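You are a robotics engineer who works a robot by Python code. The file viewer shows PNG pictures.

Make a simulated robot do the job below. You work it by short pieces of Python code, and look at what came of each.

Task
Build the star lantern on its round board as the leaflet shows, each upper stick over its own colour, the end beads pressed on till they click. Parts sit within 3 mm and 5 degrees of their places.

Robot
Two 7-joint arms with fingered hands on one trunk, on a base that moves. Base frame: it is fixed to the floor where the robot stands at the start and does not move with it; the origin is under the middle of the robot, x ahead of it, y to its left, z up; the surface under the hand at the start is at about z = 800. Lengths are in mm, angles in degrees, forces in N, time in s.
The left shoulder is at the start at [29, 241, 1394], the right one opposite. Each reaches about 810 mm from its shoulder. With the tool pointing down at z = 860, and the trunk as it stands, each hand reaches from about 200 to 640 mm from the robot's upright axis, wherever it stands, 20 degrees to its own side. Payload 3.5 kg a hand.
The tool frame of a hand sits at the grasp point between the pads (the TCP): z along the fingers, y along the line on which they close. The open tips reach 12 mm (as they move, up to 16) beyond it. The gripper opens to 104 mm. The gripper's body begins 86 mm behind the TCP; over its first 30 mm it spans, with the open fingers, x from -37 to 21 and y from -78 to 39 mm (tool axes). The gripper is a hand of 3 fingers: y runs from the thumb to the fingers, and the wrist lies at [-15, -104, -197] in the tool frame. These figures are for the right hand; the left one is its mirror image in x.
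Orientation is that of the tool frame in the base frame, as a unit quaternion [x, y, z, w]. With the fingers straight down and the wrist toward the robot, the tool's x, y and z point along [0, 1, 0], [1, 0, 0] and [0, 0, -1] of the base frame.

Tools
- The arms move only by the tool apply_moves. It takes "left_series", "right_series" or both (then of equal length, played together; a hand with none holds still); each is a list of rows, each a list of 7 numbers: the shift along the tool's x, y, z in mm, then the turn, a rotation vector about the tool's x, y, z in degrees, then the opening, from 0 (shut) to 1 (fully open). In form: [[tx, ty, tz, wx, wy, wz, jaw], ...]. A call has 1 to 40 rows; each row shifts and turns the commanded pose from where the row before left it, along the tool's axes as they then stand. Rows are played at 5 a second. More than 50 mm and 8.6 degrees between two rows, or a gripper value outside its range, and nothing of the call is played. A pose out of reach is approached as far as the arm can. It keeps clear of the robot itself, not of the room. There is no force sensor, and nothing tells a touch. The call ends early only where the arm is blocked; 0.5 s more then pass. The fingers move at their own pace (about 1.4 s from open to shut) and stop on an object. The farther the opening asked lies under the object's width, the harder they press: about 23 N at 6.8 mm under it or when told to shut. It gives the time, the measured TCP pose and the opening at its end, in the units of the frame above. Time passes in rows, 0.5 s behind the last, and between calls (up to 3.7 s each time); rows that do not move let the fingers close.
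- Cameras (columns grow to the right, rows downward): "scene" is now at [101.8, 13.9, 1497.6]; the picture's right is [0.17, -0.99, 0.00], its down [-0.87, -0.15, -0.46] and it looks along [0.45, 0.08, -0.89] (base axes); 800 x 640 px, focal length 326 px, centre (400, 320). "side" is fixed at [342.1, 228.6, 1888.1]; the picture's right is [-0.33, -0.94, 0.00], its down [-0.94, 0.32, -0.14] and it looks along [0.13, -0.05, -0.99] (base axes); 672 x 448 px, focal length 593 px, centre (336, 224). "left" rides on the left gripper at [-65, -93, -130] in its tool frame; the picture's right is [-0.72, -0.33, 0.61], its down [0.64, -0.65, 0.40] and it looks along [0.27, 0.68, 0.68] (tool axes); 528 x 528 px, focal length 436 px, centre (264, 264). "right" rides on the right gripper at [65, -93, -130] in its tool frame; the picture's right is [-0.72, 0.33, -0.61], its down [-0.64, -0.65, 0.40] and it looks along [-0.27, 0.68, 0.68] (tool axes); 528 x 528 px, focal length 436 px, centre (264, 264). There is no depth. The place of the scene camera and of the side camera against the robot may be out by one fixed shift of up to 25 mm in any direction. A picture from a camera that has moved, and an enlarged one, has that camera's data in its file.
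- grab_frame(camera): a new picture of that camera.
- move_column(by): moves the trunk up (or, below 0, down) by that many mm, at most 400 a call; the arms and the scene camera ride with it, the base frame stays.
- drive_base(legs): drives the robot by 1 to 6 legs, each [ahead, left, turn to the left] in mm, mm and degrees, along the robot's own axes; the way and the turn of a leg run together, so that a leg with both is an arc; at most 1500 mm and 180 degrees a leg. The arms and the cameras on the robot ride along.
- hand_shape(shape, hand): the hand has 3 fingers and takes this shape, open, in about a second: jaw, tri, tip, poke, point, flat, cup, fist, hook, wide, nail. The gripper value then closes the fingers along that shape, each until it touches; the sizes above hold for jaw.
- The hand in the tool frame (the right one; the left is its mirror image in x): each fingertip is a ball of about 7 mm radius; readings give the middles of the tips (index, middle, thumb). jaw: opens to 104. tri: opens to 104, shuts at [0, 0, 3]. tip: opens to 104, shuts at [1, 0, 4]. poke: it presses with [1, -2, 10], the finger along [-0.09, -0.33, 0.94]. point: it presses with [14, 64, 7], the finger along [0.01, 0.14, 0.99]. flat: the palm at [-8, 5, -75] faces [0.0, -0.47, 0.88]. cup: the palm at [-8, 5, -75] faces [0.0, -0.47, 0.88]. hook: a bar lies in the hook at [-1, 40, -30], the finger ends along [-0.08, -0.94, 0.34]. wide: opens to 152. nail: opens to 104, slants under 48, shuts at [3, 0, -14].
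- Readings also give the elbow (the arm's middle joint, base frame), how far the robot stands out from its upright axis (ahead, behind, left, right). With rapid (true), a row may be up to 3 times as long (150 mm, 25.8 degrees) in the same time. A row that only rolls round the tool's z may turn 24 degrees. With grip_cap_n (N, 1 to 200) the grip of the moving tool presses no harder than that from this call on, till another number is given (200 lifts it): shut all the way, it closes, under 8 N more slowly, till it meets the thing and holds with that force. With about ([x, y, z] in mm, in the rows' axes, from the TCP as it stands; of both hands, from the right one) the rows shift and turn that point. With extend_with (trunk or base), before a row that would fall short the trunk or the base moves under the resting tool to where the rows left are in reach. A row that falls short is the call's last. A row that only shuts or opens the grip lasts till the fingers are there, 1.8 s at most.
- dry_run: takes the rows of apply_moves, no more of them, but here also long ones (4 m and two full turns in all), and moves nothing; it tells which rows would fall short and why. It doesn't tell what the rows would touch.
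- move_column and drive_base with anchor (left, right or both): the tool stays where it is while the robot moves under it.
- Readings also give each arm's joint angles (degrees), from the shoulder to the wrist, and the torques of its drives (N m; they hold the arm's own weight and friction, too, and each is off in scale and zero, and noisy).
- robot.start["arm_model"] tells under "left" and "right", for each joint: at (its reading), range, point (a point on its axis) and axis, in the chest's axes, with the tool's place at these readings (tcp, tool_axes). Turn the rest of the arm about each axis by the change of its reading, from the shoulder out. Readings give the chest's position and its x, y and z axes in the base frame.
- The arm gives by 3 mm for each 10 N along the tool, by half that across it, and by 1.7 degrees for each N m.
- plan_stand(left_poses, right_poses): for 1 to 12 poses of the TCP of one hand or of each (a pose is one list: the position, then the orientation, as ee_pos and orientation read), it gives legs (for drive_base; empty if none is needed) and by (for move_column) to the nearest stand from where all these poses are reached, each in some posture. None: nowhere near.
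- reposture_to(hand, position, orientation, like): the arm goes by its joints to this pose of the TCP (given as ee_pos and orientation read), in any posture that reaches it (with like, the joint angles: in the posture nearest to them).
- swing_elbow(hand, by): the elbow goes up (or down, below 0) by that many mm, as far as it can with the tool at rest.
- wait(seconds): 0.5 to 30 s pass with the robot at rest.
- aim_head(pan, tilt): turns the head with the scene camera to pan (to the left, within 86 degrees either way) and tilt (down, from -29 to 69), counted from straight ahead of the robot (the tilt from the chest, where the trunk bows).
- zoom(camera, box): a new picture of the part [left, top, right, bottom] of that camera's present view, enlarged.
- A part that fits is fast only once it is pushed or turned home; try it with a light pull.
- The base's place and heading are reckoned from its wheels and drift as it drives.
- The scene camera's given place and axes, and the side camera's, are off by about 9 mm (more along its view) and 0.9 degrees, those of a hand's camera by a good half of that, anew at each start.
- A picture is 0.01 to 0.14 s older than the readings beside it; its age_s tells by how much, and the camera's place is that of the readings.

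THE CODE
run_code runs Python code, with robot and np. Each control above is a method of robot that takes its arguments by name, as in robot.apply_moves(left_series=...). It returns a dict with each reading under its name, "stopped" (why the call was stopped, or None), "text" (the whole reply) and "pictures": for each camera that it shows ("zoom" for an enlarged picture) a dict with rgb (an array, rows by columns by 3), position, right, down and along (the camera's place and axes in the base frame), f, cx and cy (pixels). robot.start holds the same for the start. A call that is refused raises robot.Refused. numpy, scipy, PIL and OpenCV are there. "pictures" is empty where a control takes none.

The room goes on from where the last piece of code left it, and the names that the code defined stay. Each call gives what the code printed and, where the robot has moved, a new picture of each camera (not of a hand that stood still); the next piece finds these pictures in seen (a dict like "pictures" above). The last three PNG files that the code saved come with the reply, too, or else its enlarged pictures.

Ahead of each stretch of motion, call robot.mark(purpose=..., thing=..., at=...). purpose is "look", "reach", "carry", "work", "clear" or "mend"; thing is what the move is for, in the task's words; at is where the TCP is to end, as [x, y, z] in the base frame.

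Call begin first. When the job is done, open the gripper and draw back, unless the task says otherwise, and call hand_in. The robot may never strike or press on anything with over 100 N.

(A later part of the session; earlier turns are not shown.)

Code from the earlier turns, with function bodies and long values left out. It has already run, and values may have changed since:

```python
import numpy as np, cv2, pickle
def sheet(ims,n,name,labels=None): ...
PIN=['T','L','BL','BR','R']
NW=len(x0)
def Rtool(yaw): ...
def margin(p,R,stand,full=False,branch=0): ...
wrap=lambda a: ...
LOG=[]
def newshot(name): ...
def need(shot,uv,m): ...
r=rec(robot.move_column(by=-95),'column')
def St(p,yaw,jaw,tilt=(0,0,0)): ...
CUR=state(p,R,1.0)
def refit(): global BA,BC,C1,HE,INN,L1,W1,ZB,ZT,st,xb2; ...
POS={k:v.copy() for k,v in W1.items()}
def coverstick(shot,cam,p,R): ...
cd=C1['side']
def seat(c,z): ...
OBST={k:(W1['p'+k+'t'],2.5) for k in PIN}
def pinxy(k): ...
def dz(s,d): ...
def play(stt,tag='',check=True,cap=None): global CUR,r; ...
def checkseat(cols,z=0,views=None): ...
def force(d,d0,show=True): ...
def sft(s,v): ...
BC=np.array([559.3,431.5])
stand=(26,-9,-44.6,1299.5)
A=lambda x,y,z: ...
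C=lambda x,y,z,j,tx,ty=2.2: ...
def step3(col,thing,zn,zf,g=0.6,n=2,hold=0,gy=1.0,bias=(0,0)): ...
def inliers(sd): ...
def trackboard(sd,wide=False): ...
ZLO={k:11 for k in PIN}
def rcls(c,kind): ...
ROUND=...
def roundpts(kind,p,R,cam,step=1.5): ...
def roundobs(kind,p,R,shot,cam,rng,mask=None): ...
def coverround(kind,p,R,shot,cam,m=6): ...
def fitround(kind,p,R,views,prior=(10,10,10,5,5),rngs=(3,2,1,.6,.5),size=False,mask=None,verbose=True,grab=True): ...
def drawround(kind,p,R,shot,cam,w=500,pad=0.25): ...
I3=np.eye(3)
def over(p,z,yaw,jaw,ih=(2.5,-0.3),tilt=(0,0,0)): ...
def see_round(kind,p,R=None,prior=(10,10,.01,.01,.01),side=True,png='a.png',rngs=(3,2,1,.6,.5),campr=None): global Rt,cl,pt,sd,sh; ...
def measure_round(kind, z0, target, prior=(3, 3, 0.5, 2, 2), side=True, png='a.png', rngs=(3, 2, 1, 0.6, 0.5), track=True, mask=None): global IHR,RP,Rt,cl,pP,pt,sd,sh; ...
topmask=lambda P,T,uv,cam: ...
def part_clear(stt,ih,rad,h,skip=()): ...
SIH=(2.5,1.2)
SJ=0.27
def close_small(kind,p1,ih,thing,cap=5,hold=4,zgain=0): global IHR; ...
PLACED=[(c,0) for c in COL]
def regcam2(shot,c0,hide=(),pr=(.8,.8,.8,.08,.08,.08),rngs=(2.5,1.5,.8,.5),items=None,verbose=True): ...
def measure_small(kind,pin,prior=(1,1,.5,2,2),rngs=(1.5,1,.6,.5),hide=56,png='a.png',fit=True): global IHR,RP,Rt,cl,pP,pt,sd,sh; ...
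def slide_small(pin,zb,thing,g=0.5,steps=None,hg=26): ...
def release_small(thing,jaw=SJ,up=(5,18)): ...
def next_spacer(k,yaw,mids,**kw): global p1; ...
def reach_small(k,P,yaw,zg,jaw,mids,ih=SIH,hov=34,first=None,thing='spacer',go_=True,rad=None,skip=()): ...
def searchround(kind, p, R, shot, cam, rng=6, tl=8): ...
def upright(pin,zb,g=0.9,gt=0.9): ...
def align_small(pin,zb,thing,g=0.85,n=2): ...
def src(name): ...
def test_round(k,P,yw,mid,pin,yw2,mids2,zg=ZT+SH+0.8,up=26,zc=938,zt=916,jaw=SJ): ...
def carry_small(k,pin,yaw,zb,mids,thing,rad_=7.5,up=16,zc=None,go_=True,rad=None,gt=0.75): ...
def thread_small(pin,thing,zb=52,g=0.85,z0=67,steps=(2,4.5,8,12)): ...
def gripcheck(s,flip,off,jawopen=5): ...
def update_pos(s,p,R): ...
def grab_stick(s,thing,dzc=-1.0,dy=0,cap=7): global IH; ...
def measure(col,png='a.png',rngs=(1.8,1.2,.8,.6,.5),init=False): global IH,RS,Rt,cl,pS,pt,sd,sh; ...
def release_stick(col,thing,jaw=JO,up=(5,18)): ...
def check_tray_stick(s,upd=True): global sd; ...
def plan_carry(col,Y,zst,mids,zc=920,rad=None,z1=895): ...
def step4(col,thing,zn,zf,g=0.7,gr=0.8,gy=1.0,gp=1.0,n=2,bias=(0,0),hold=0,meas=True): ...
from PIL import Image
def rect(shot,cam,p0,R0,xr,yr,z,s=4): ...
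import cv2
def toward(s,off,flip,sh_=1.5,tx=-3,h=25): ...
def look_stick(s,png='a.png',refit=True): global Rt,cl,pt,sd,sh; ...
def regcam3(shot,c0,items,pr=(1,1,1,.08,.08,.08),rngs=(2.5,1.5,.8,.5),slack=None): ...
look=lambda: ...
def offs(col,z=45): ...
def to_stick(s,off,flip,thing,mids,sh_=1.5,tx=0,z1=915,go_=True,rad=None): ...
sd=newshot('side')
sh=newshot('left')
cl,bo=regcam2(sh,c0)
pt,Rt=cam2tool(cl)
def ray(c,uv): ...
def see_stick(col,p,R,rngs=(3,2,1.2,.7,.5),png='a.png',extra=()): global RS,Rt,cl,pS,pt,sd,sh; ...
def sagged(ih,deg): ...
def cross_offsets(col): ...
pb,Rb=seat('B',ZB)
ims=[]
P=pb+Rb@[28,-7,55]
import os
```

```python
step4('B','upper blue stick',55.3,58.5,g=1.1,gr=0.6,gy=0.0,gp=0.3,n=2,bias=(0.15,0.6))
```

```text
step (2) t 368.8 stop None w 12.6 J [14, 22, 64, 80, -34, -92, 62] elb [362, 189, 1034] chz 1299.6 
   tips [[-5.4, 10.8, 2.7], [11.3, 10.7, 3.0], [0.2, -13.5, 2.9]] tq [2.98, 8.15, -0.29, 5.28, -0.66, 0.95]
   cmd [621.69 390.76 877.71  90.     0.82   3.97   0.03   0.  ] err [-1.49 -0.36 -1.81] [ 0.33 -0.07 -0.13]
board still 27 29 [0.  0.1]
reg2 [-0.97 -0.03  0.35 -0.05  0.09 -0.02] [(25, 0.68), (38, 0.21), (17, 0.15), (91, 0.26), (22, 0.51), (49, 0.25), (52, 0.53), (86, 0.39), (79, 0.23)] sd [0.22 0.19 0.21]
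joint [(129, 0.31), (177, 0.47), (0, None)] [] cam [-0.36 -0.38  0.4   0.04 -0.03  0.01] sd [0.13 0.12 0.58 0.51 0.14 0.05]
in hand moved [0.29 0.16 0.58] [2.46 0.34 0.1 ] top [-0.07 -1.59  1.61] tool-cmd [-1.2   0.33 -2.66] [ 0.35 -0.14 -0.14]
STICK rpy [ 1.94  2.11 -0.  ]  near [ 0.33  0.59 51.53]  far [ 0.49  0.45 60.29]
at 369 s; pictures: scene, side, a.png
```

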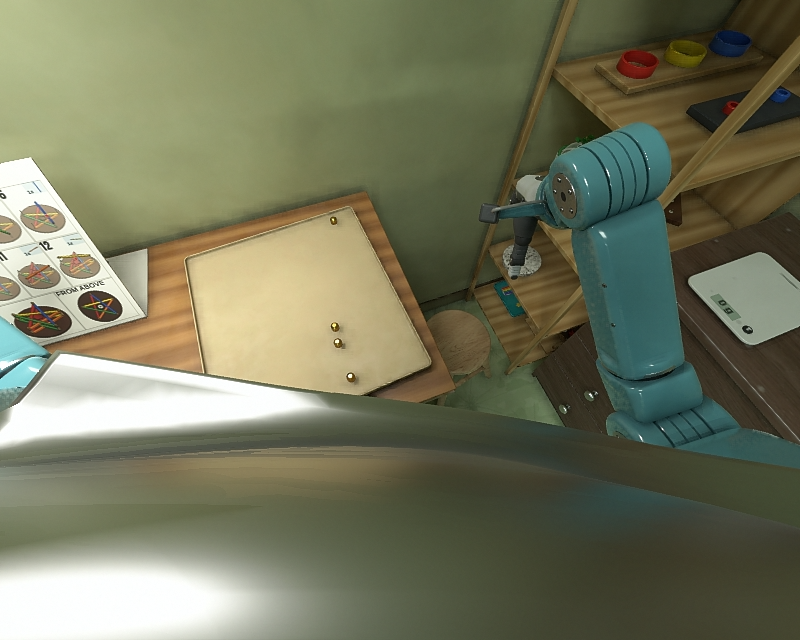

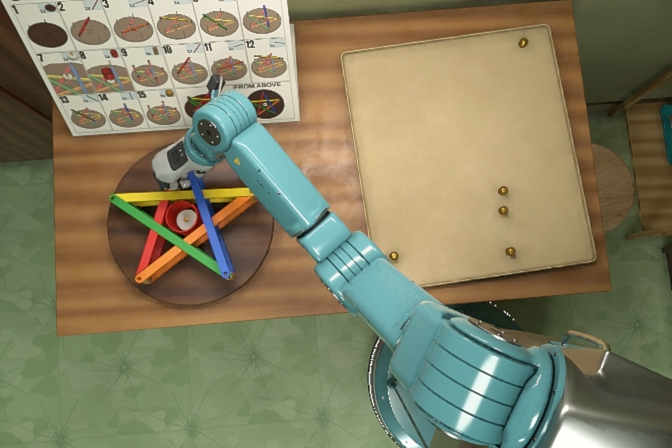

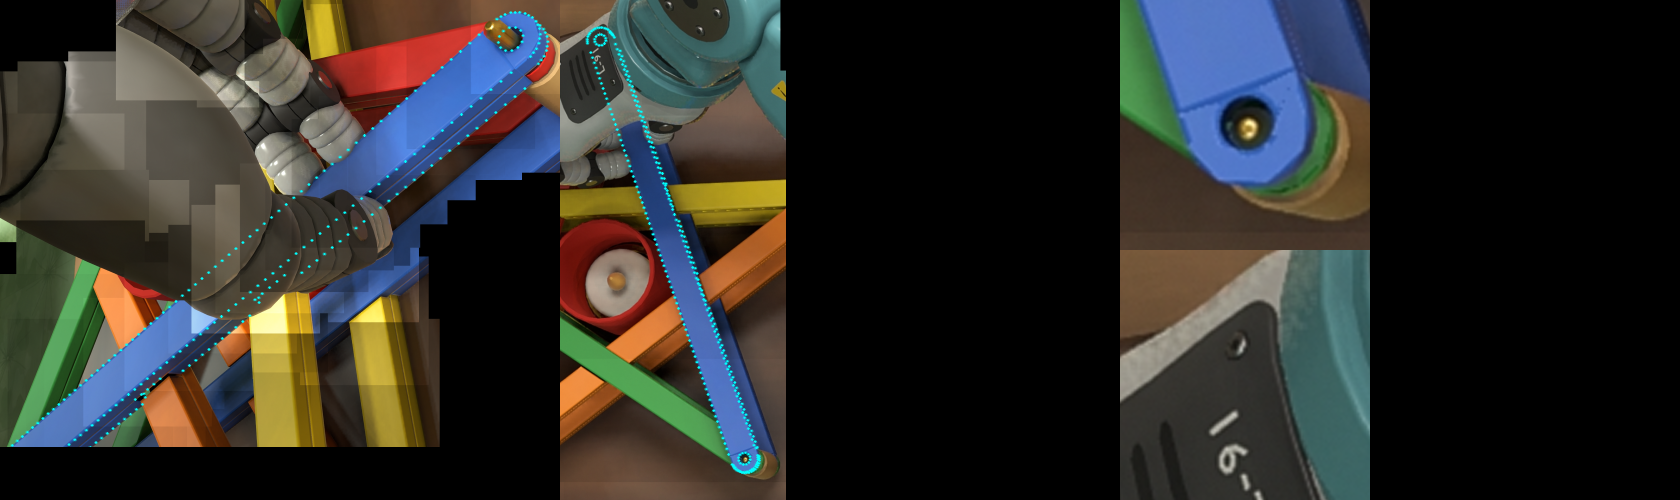

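```python
def notchview(col,xs=(28,-28),png='d.png'):
    pb,Rb=seat(col,ZB); ims=[]
    for xc in xs:
        im=rect(sd,cd,pb,Rb,(xc-18,xc+18),(-15,15),55,s=18).copy()
        for y in range(-14,15,1): cv2.line(im,(0,int((15-y)*18)),(14 if y%5 else 26,int((15-y)*18)),(0,255,255),1)
        for y in (-7,7): cv2.line(im,(0,int((15-y)*18)),(60,int((15-y)*18)),(255,255,255),1)
        ims.append(im)
    sheet(ims,2,png)
notchview('B')
for c,z in PLACED[5:]: coverstick(sd,cd,*seat(c,ZB+z))
checkseat('OYG',45); force(LOG[-1],LOG[-5])
```

```text
O 183 [array([-0.88,  0.15,  0.02]), array([-0.89,  0.06,  0.01])]
Y 178 [array([ 0.12, -0.58,  0.01]), array([ 0.12, -0.21, -0.01])]
G 237 [array([-0.74, -0.52, -0.03]), array([-0.74, -0.36,  0.01])]
force on hand [-0.37 -0.44 -1.04] sd [0.5  0.7  0.96] res [ 0.07 -0.09 -0.26 -0.09 -0.04  0.02 -0.02]
at 369 s; pictures: d.png
```

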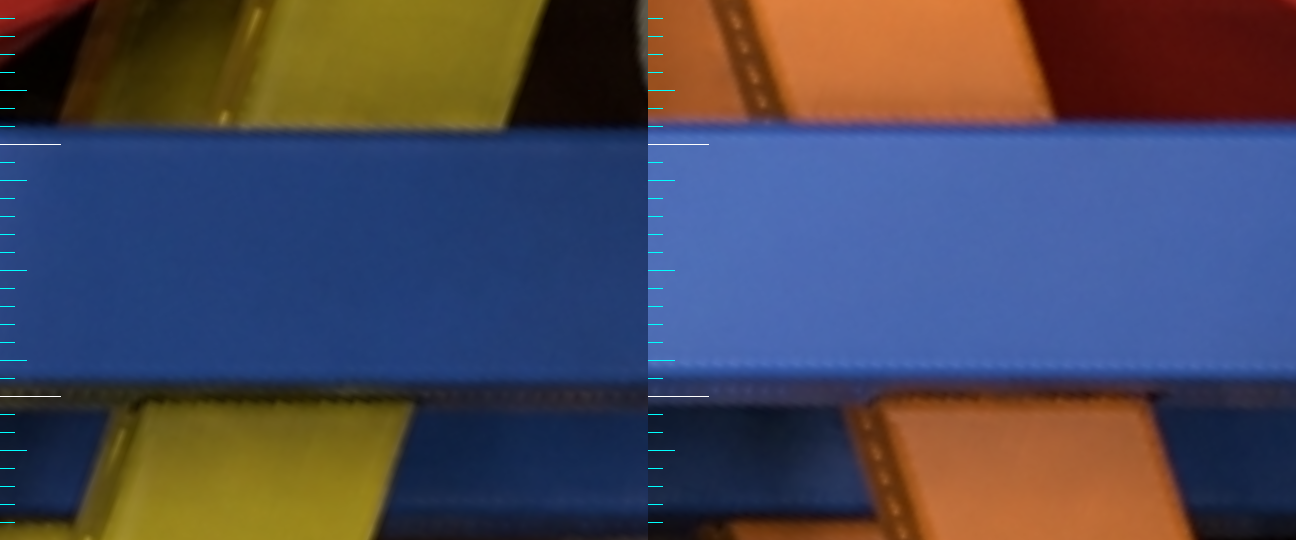

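```python
step4('B','upper blue stick',50.8,52.0,g=0.3,gr=0.3,gy=0.0,gp=1.0,n=4,bias=(0.15,0.6))
```

```text
step (4) t 369.9 stop None w 11.4 J [13, 21, 65, 81, -33, -91, 63] elb [358, 187, 1035] chz 1299.6 
   tips [[-5.4, 10.8, 2.7], [11.3, 10.7, 3.0], [0.2, -13.5, 2.9]] tq [3.15, 8.38, -0.1, 4.81, -0.63, 1.15]
   cmd [621.42 390.84 875.16  89.94   1.38   2.14   0.03   0.  ] err [-0.62 -0.44 -1.96] [ 0.12 -0.08 -0.08]
board still 32 32 [0.04 0.06]
reg2 [-1.14  0.1   0.3   0.01  0.09 -0.03] [(26, 1.18), (34, 0.16), (15, 0.22), (94, 0.27), (20, 0.47), (47, 0.29), (61, 0.66), (81, 0.23), (81, 0.1)] sd [0.22 0.19 0.21]
joint [(122, 0.29), (180, 0.47), (0, None)] [] cam [-0.36 -0.38  0.33  0.04 -0.03 -0.01] sd [0.12 0.12 0.55 0.51 0.13 0.05]
in hand moved [ 0.04 -0.02  0.48] [ 0.63 -0.22  0.01] top [-0.08 -1.72  1.85] tool-cmd [-1.14  0.85 -2.6 ] [ 0.2  -0.22 -0.13]
STICK rpy [ 2.14 -0.01 -0.  ]  near [ 0.31  1.02 50.91]  far [ 0.31  1.03 50.87]
at 370 s; pictures: scene, side, a.png
```

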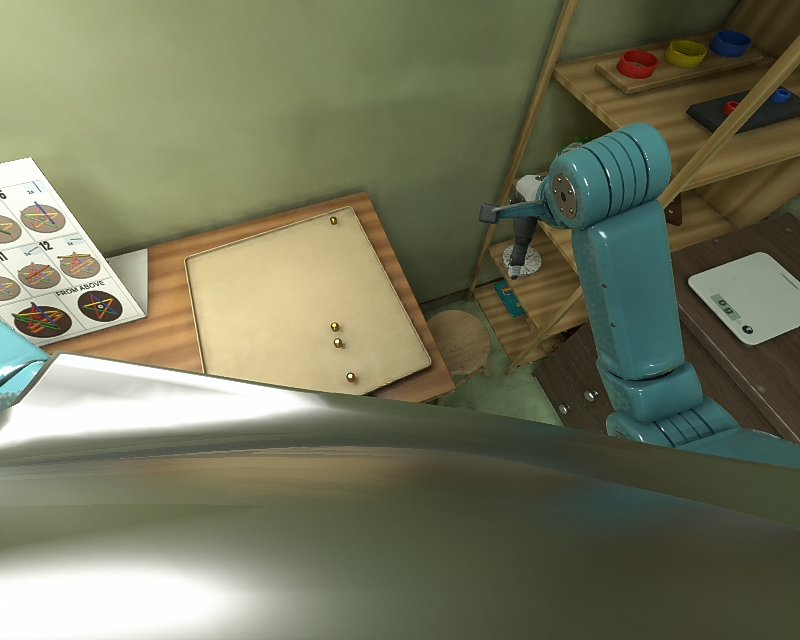

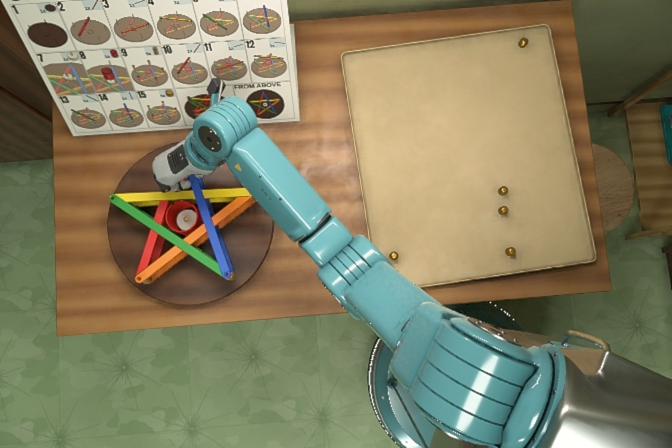

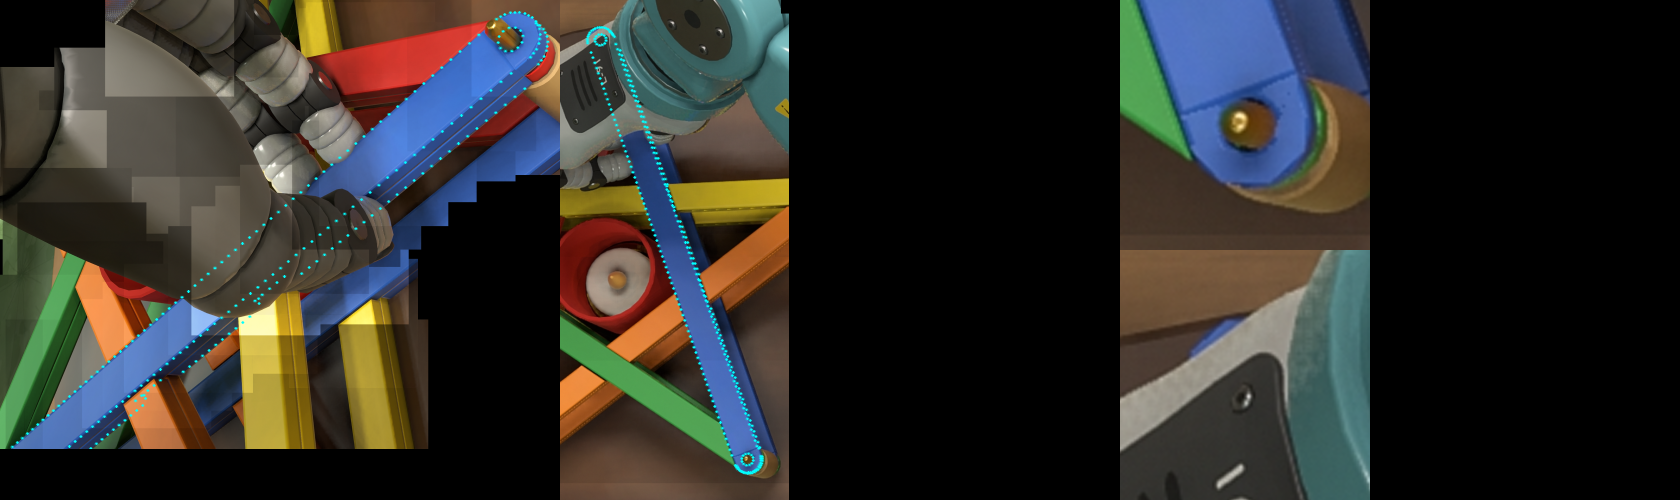

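```python
yv=seat('B',ZB)[1][:,1]; a=sft(CUR,-1.5*yv+[0,0,-0.5]); a[7]=0.175; m=sft(CUR,-0.5*yv+[0,0,-0.7]); m[7]=0.13
robot.mark(purpose="clear",thing='upper blue stick',at=list(dz(a,19)[:3])); play([m,a,dz(a,6),dz(a,19)],'let go',check=False)
PLACED.append(('B',45)); ZLO={k:56 for k in ZLO}
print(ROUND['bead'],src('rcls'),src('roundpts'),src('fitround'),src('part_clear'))
BD={k:np.r_[POS[k][:2],ZT] for k in ['D1','D2','D3','D4','D5']}
for k,P in BD.items(): print(k,[(yw,round(margin(np.r_[P[:2],817],Rtool(yw),stand))) for yw in range(-120,91,30)])
for k in PIN:
    inw=np.degrees(np.arctan2(*(BC-pinxy(k))[[1,0]])); print(k,[(round(wrap(y)),round(margin(np.r_[pinxy(k),880],Rtool(y),stand))) for y in (inw-116,inw-100,inw-130,inw+104)])
```

```text
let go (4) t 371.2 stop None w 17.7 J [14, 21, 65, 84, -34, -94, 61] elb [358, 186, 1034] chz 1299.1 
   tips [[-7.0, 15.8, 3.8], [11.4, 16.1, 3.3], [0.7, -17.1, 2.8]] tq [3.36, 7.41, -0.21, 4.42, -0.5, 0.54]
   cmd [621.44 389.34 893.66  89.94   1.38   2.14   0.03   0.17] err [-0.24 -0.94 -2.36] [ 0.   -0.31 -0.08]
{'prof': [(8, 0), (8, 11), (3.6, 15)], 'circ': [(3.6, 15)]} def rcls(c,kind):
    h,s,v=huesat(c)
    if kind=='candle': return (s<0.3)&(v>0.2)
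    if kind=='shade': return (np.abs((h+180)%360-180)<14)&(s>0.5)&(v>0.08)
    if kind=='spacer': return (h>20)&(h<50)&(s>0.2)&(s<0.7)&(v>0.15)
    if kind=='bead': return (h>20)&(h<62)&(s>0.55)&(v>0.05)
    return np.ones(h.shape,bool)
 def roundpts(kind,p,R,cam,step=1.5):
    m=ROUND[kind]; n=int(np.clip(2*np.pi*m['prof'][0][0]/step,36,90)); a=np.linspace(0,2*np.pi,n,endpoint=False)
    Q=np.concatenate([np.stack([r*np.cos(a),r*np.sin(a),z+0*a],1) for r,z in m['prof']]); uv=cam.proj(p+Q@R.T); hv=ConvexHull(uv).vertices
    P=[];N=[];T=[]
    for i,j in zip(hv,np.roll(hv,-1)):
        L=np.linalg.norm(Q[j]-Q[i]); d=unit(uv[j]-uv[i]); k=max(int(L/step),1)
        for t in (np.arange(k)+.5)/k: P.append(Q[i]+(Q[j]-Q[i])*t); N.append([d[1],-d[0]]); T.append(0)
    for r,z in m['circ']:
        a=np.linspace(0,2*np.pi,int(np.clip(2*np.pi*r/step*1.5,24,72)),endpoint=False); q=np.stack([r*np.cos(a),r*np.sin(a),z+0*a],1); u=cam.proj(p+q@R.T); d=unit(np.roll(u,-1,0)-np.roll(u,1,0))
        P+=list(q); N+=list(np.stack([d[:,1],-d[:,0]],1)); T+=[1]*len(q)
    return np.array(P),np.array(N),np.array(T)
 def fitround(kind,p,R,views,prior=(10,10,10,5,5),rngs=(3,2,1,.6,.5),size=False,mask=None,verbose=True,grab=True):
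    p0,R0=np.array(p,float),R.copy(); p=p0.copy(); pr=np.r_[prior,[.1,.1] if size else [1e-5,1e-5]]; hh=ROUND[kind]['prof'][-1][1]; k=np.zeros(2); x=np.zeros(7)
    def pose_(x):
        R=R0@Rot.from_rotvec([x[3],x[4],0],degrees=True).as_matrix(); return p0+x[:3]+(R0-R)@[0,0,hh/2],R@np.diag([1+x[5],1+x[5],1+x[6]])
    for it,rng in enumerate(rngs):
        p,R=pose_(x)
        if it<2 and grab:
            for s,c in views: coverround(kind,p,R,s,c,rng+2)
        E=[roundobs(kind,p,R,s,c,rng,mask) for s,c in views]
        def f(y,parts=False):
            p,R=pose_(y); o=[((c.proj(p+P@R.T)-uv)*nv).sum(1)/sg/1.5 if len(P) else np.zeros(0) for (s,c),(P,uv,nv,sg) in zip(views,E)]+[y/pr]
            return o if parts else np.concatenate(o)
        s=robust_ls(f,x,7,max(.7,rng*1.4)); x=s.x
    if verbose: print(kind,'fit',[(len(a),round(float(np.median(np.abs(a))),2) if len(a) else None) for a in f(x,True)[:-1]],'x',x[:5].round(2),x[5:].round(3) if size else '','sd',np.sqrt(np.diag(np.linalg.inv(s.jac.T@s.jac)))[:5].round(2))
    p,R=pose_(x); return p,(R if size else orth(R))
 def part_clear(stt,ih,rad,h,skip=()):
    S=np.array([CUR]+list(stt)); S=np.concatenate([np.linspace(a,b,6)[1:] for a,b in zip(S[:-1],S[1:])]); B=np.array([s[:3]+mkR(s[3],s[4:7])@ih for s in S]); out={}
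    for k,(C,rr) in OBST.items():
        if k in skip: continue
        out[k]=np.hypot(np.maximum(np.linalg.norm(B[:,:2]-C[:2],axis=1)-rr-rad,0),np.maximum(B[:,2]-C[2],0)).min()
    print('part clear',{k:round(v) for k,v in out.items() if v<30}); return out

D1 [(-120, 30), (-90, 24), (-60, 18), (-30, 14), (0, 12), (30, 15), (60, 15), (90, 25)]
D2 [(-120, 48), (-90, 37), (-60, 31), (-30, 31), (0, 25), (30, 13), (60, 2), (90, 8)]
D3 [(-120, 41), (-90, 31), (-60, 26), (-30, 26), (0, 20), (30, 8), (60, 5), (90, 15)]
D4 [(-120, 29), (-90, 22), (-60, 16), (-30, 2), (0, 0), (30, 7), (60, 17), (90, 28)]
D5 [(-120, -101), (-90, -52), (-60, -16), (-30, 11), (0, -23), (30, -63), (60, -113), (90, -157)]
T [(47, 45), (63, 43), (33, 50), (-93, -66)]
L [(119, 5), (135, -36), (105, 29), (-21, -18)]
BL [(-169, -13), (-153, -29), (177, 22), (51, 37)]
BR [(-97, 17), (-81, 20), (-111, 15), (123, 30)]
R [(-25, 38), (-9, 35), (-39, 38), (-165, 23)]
at 371 s; pictures: scene, left, side
```

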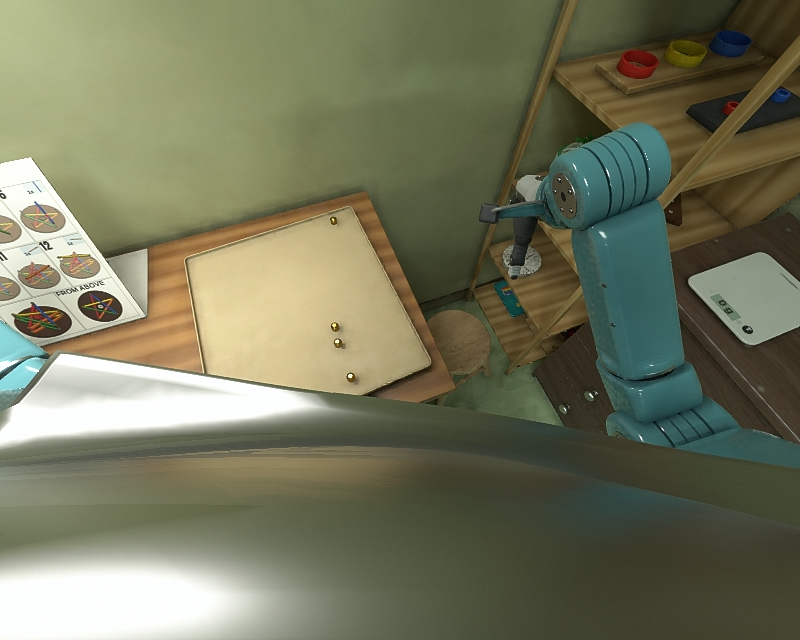

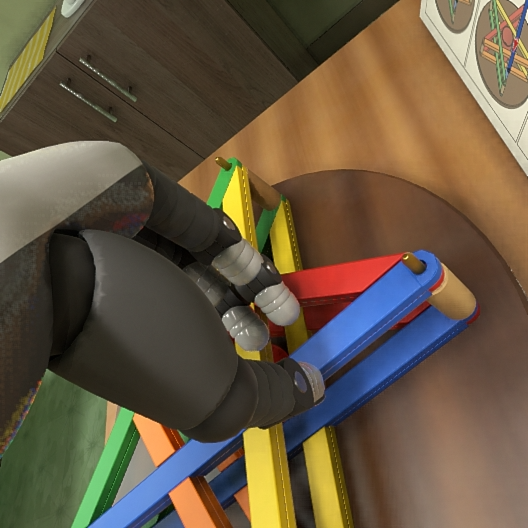

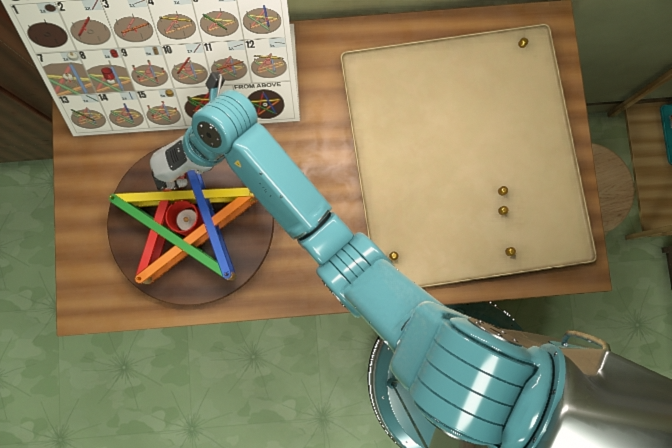

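```python
sd=newshot('side')
for c in 'ROYGB': coverstick(sd,cd,*seat(c,ZB+45))
checkseat('ROYGB',45)
print(BD, ROUND['bead'], SIH, SJ)
print({k:(np.round(v[0]),v[1]) for k,v in OBST.items()})
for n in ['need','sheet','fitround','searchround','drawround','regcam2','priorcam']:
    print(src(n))
g=robot.grab_frame(camera='side'); 
from PIL import Image
Image.fromarray(g['pictures']['side']['rgb']).resize((1344,896),Image.LANCZOS).save('s.png')
g=robot.grab_frame(camera='scene'); Image.fromarray(g['pictures']['scene']['rgb']).resize((1200,960),Image.LANCZOS).save('sc.png')
```

```text
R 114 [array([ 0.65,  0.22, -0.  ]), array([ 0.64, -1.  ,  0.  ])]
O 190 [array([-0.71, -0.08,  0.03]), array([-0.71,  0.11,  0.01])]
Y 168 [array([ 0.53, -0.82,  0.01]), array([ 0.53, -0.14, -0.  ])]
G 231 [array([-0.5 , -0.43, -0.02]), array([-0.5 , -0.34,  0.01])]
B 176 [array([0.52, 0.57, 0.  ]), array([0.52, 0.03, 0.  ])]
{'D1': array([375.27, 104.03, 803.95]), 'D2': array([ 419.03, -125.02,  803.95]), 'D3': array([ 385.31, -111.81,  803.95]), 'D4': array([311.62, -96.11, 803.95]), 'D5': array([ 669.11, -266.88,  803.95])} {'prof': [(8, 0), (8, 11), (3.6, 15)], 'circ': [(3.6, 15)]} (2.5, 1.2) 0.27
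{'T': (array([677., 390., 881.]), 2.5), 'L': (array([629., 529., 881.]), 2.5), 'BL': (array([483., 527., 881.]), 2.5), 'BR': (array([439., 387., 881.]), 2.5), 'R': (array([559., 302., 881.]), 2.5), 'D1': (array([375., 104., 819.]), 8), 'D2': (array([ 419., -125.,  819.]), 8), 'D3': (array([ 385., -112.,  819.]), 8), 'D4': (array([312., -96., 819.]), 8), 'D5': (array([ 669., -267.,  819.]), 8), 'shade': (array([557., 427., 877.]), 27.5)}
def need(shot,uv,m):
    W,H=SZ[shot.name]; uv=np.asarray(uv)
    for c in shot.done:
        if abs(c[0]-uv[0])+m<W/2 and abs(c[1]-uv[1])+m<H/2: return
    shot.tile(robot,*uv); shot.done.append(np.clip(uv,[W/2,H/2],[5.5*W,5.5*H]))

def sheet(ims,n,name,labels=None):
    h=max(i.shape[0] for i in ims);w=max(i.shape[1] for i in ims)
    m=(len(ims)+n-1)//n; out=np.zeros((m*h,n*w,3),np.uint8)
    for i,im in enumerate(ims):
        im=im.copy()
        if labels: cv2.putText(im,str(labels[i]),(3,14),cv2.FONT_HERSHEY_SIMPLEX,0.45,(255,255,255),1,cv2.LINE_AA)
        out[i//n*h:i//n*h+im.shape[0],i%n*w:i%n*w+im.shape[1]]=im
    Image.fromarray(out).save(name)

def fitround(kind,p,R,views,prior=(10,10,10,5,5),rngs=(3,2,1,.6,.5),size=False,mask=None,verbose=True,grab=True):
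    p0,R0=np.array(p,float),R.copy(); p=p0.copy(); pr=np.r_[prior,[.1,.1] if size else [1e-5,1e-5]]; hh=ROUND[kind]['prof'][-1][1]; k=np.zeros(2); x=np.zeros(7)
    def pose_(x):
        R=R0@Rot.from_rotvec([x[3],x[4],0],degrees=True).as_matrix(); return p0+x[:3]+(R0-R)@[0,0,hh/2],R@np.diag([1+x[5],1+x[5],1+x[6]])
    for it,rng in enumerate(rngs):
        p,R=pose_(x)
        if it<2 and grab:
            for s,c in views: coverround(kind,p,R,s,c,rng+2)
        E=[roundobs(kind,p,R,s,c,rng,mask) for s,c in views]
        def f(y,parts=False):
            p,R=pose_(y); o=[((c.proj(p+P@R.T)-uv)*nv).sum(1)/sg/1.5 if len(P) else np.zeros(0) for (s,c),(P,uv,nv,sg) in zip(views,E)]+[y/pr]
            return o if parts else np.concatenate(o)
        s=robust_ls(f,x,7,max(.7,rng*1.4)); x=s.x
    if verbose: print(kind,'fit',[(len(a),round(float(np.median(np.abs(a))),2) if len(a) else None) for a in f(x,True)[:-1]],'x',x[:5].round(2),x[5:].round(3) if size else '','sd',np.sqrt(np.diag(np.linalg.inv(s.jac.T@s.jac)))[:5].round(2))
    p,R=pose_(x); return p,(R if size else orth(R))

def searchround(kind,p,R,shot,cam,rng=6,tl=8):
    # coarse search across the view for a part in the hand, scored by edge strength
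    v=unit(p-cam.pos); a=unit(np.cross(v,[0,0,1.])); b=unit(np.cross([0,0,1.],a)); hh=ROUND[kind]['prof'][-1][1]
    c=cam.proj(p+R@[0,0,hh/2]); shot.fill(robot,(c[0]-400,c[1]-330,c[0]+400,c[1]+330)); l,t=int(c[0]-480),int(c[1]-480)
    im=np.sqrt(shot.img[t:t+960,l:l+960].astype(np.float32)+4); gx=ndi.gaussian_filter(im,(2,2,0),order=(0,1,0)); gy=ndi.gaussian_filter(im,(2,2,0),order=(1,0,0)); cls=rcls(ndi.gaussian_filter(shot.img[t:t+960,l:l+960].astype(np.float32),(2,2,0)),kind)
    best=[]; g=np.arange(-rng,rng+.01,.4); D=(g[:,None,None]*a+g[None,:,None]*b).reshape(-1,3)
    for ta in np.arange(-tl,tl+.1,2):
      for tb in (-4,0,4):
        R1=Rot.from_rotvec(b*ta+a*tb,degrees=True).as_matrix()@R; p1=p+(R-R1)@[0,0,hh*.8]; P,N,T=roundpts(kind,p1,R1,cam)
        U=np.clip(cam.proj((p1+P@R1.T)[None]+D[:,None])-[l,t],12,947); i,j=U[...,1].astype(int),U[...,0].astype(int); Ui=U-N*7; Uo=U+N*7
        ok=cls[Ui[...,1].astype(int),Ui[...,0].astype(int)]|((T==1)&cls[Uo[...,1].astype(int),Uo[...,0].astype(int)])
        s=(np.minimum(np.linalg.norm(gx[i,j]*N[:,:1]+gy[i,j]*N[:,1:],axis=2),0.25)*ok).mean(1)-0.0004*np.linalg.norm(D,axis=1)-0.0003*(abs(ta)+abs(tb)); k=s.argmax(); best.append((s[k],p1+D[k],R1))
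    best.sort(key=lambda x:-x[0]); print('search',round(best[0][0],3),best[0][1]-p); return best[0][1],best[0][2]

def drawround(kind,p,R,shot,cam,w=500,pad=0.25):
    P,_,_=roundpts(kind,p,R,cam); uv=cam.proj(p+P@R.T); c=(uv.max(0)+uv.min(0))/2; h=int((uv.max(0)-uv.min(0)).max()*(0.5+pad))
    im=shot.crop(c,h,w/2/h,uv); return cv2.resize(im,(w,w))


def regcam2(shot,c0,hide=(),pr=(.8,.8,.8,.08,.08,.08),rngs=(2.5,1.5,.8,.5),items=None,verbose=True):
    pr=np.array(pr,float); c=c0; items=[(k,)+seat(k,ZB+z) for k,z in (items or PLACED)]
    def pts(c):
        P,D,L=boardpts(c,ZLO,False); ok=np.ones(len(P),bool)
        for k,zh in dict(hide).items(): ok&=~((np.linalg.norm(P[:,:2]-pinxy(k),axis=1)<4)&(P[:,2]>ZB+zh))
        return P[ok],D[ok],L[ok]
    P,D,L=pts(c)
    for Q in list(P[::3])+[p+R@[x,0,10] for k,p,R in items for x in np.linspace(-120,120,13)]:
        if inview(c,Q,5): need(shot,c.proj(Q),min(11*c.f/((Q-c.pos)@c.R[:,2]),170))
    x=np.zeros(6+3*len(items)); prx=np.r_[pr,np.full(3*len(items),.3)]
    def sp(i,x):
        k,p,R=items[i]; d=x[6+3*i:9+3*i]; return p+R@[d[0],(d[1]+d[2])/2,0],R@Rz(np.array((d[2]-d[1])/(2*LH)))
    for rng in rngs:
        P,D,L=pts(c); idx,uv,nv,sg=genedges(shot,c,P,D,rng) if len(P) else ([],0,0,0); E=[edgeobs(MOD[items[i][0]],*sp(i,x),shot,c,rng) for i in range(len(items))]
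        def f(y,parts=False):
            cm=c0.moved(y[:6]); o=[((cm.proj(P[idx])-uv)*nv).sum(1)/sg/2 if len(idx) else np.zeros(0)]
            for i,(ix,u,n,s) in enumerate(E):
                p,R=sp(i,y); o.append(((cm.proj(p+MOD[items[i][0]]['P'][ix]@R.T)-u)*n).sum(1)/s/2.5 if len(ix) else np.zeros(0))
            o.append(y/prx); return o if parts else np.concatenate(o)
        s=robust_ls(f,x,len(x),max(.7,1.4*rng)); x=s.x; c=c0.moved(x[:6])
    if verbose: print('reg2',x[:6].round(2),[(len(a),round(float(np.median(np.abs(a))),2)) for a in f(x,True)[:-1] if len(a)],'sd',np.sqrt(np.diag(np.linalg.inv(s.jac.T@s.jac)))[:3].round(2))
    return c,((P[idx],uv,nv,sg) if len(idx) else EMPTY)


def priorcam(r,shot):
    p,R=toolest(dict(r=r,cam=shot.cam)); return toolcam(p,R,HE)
at 371 s; pictures: s.png, sc.png
```

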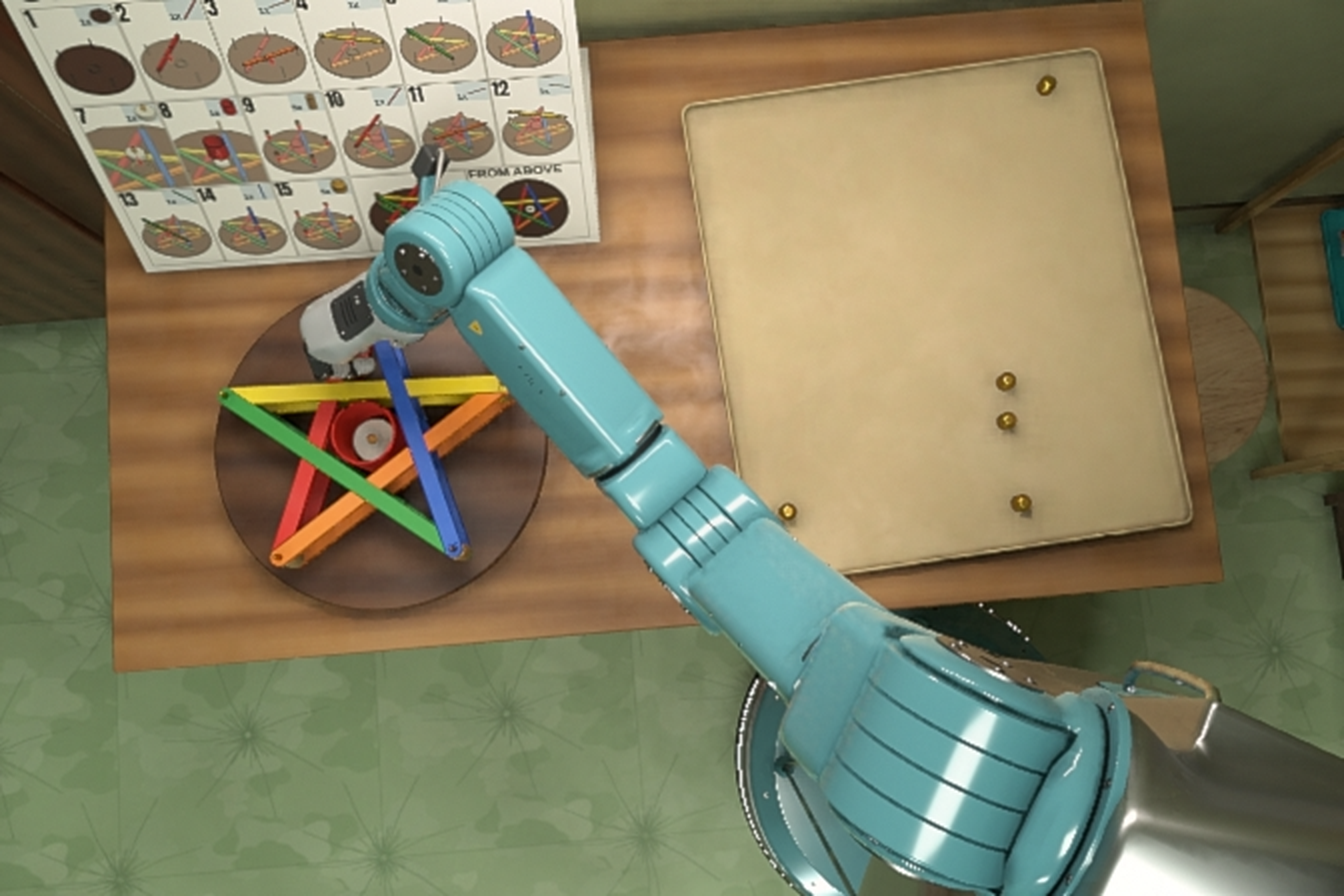

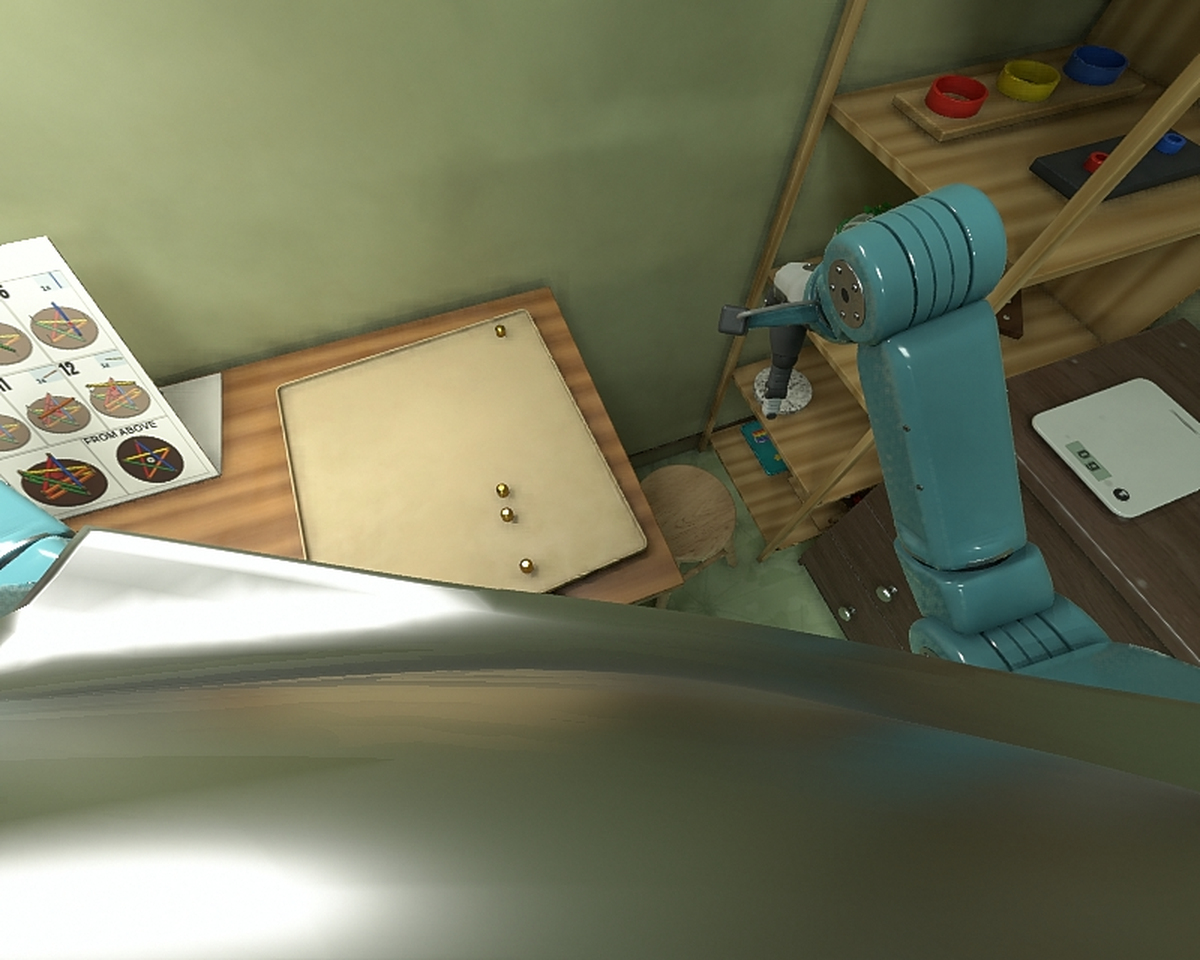

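```python
ims=[]
for k in BD:
    c=cd.proj(BD[k]+[0,0,7]); need(sd,c,80); ims.append(drawround('bead',BD[k],I3,sd,cd,w=330,pad=0.6))
z=robot.zoom(camera='side',box=[140,80,252,136])['pictures']['zoom']['rgb']; 
sheet(ims,5,'a.png',list(BD))
Image.fromarray(z).resize((z.shape[1]*2,z.shape[0]*2),Image.LANCZOS).save('b.png')
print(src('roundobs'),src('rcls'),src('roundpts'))
```

```text
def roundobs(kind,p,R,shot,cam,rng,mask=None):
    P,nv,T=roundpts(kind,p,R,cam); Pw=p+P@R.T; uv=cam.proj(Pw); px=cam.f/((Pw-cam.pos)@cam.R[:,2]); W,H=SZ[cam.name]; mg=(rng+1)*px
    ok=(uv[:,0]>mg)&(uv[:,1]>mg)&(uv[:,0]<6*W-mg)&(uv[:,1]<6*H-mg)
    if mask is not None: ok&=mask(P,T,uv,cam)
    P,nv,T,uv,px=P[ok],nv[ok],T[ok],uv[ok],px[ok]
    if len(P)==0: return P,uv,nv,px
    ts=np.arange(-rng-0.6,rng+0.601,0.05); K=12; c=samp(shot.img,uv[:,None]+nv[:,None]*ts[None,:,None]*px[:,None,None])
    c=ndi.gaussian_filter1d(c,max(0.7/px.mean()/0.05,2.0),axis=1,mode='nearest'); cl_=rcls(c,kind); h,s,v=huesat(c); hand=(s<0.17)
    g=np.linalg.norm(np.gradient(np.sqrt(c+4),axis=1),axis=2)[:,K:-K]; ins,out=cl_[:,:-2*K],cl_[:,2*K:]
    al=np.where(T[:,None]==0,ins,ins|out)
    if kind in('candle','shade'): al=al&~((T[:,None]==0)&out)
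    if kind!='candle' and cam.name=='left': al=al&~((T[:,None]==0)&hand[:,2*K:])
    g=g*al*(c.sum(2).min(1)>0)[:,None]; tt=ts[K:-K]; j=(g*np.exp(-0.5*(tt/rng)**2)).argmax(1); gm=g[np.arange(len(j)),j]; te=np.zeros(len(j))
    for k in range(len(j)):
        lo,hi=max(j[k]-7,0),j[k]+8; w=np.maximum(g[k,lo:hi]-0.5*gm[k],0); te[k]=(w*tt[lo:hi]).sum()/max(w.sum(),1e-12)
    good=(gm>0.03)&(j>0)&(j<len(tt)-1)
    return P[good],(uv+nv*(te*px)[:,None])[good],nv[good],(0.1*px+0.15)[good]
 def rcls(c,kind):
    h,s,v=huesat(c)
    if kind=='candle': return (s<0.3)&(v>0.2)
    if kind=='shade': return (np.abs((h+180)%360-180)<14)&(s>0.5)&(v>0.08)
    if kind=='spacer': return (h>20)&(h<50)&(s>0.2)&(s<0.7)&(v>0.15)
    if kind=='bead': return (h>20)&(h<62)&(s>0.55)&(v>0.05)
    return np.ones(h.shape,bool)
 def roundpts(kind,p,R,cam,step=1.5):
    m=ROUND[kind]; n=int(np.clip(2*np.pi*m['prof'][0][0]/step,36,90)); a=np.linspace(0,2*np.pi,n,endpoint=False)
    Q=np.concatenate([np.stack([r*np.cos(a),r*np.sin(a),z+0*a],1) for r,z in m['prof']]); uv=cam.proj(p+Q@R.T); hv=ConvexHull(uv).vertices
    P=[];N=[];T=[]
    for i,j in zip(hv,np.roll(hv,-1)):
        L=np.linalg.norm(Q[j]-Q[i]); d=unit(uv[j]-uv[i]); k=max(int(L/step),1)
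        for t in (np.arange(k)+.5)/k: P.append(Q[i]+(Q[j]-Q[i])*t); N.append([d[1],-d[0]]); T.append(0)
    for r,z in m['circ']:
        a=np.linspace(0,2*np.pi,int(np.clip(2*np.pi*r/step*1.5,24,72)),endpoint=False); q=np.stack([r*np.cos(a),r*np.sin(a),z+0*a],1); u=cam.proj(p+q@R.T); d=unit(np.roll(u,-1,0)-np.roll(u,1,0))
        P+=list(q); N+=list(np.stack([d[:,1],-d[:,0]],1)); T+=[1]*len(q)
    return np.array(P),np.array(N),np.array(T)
at 371 s; pictures: a.png, b.png
```

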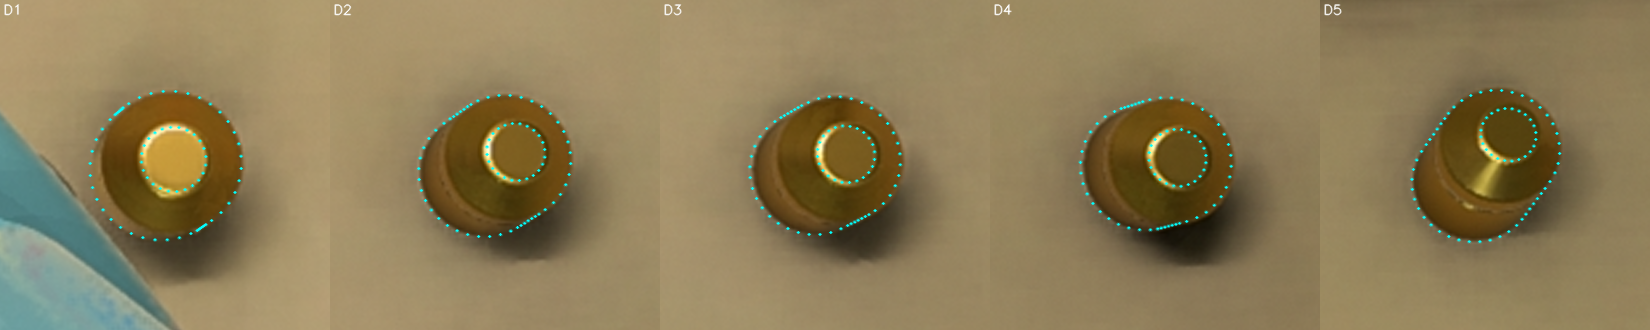

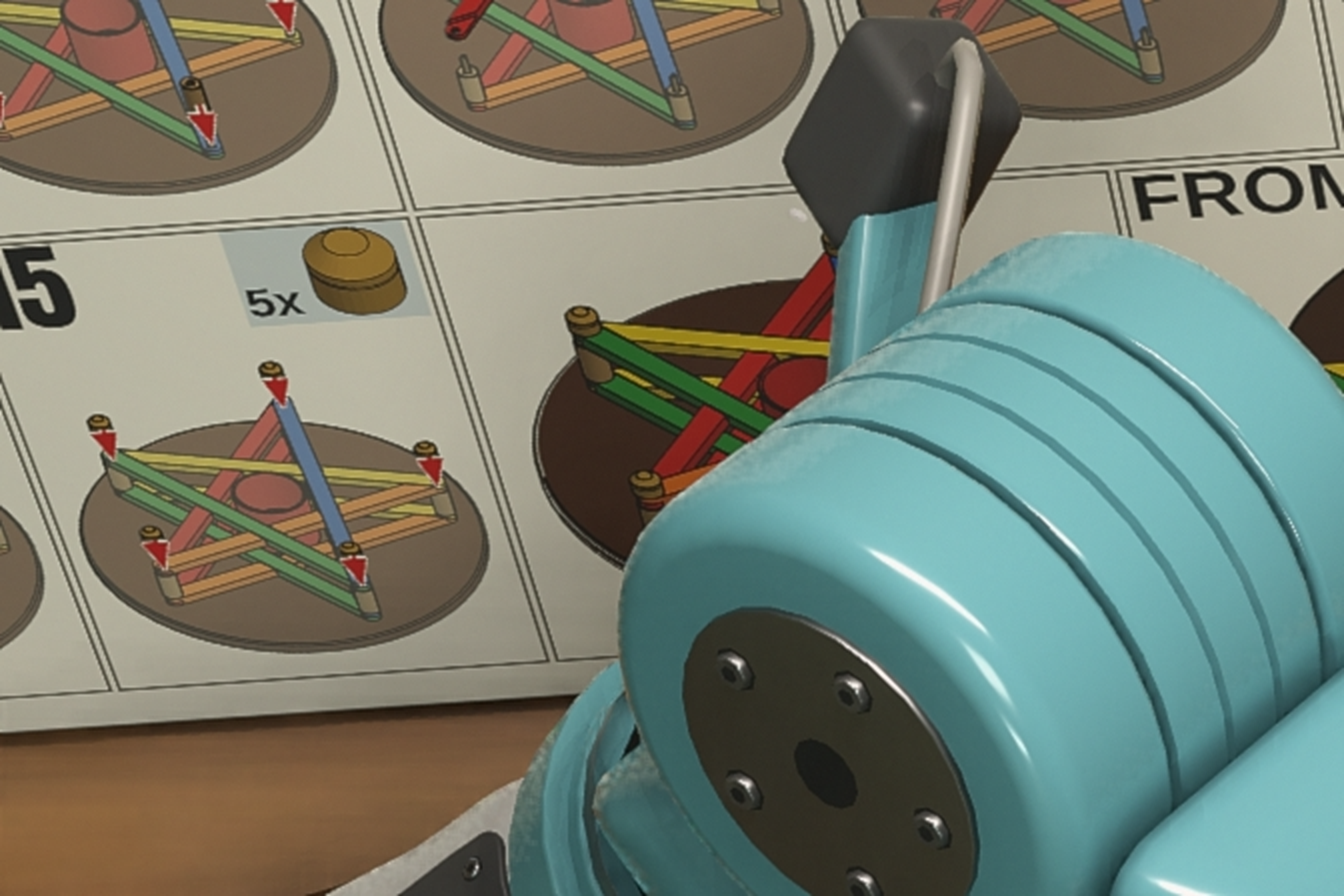

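```python
print(r['text'])
BJ=0.29
stt=reach_small('D1',BD['D1'],45,ZT+17,BJ,[(500,190,905,55)],first=St([*CUR[:2],912],CUR[3],0.22),thing='bead',go_=False)
print(np.round(stt))
```

```text
time: 371.2
left_ee_pos: [621.2, 388.4, 891.3]
left_orientation: [0.0, 1.0, -0.012, -0.016]
left_width: 17.7
left_shape: jaw
left_fingertips: [[-7.0, 15.8, 3.8], [11.4, 16.1, 3.3], [0.7, -17.1, 2.8]]
left_joint angles: [13.8, 21.4, 64.6, 84.3, -33.7, -93.8, 61.0]
left_joint torques: [3.36, 7.41, -0.21, 4.42, -0.5, 0.54, -0.01]
left_elbow: [358.4, 185.9, 1034.0]
right_ee_pos: [281.6, -403.2, 1007.2]
right_orientation: [0.923, 0.385, 0.0, -0.001]
right_width: 103.4
right_shape: jaw
right_fingertips: [[5.6, 58.5, 3.3], [-11.4, 59.2, 4.4], [-0.8, -59.4, 2.8]]
right_joint angles: [27.4, 5.3, -30.2, 117.2, -2.2, -103.1, 30.0]
right_joint torques: [8.67, -2.09, 1.89, 4.65, -0.25, 0.52, 0.02]
right_elbow: [-25.2, -321.1, 1030.6]
left joints allow a turn about the tool's z of: [160.0, -70.0]
trunk travel left (down, up): [-394.0, 360.0]
robot x, y, heading: [26.4, -9.4, -44.6]
stands out: [538.0, 240.0, 748.0, 320.0]
chest position: [38.3, -23.9, 1299.1]
chest axes: [[0.7108, -0.7005, -0.0645], [0.7019, 0.7122, 0.0], [0.046, -0.0453, 0.9979]]
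head pan, tilt: [9.9, 62.6]
{'R': 16} 14 every row is in reach
[[620. 388. 908.  90.   0.   0.   0.   0.]
 [607. 366. 911.  86.   0.   0.   0.   0.]
 [588. 335. 910.  80.   0.   0.   0.   0.]
 [568. 302. 909.  75.   0.   0.   0.   0.]
 [548. 269. 908.  69.   0.   0.   0.   0.]
 [526. 236. 905.  63.   0.   0.   0.   0.]
 [502. 206. 901.  58.   0.   0.   0.   0.]
 [476. 178. 894.  54.   0.   0.   0.   0.]
 [448. 153. 884.  51.   0.   0.   0.   0.]
 [418. 132. 872.  48.   0.   0.   0.   0.]
 [389. 111. 860.  46.   0.   0.   0.   0.]
 [376. 101. 841.  45.   0.   0.   0.   0.]
 [376. 101. 826.  45.   0.   0.   0.   0.]
 [376. 101. 821.  45.   0.   0.   0.   0.]]
at 371 s; pictures: scene, side
```

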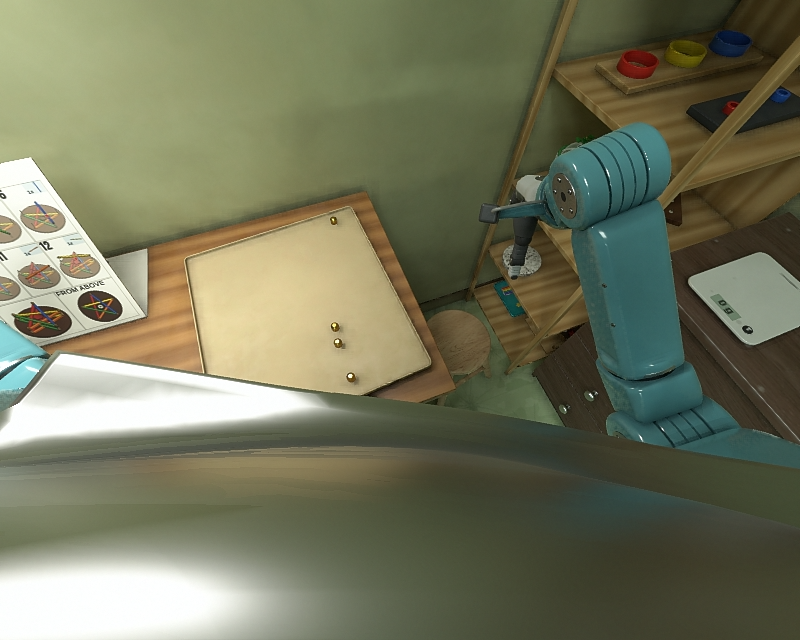

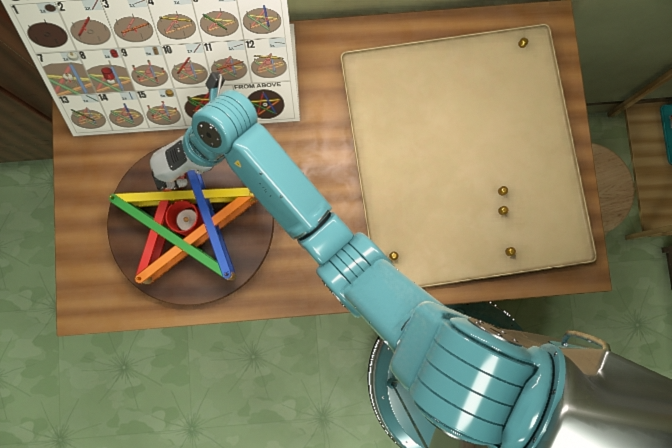

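```python
stt=reach_small('D1',BD['D1'],45,ZT+17,BJ,[(500,190,905,55)],first=St([*CUR[:2],912],CUR[3],0.22),thing='end bead 1')
p1,R1=see_round('bead',BD['D1'],side=False)
print(p1,p1-BD['D1'],'in tool',Rt.T@(p1-pt),'tool z',pt[2]-ZT, r['left_fingertips'])
```

```text
{'R': 16} 14 every row is in reach
toD1 (14) t 374.4 stop None w 29.6 J [-33, 10, -10, 128, -34, -99, 101] elb [148, 276, 1039] chz 1298.6 
   tips [[-6.3, 21.3, 4.4], [10.7, 21.8, 3.0], [0.6, -22.2, 2.9]] tq [-1.05, 1.34, 0.7, 4.52, -0.52, -0.1]
   cmd [376.19 101.42 820.95  45.     0.     0.     0.     0.29] err [-2.09 -0.62 -3.55] [-0.04 -0.11 -0.08]
bead fit [(74, 0.64)] x [-0.5  -0.25  0.   -0.    0.  ]  sd [0.04 0.06 0.01 0.01 0.01]
[374.77 103.78 803.95] [-0.5  -0.25  0.  ] in tool [ 2.43  2.04 13.63] tool z 13.633147973820655 [[-6.3, 21.3, 4.4], [10.7, 21.8, 3.0], [0.6, -22.2, 2.9]]
at 374 s; pictures: scene, left, side, a.png
```

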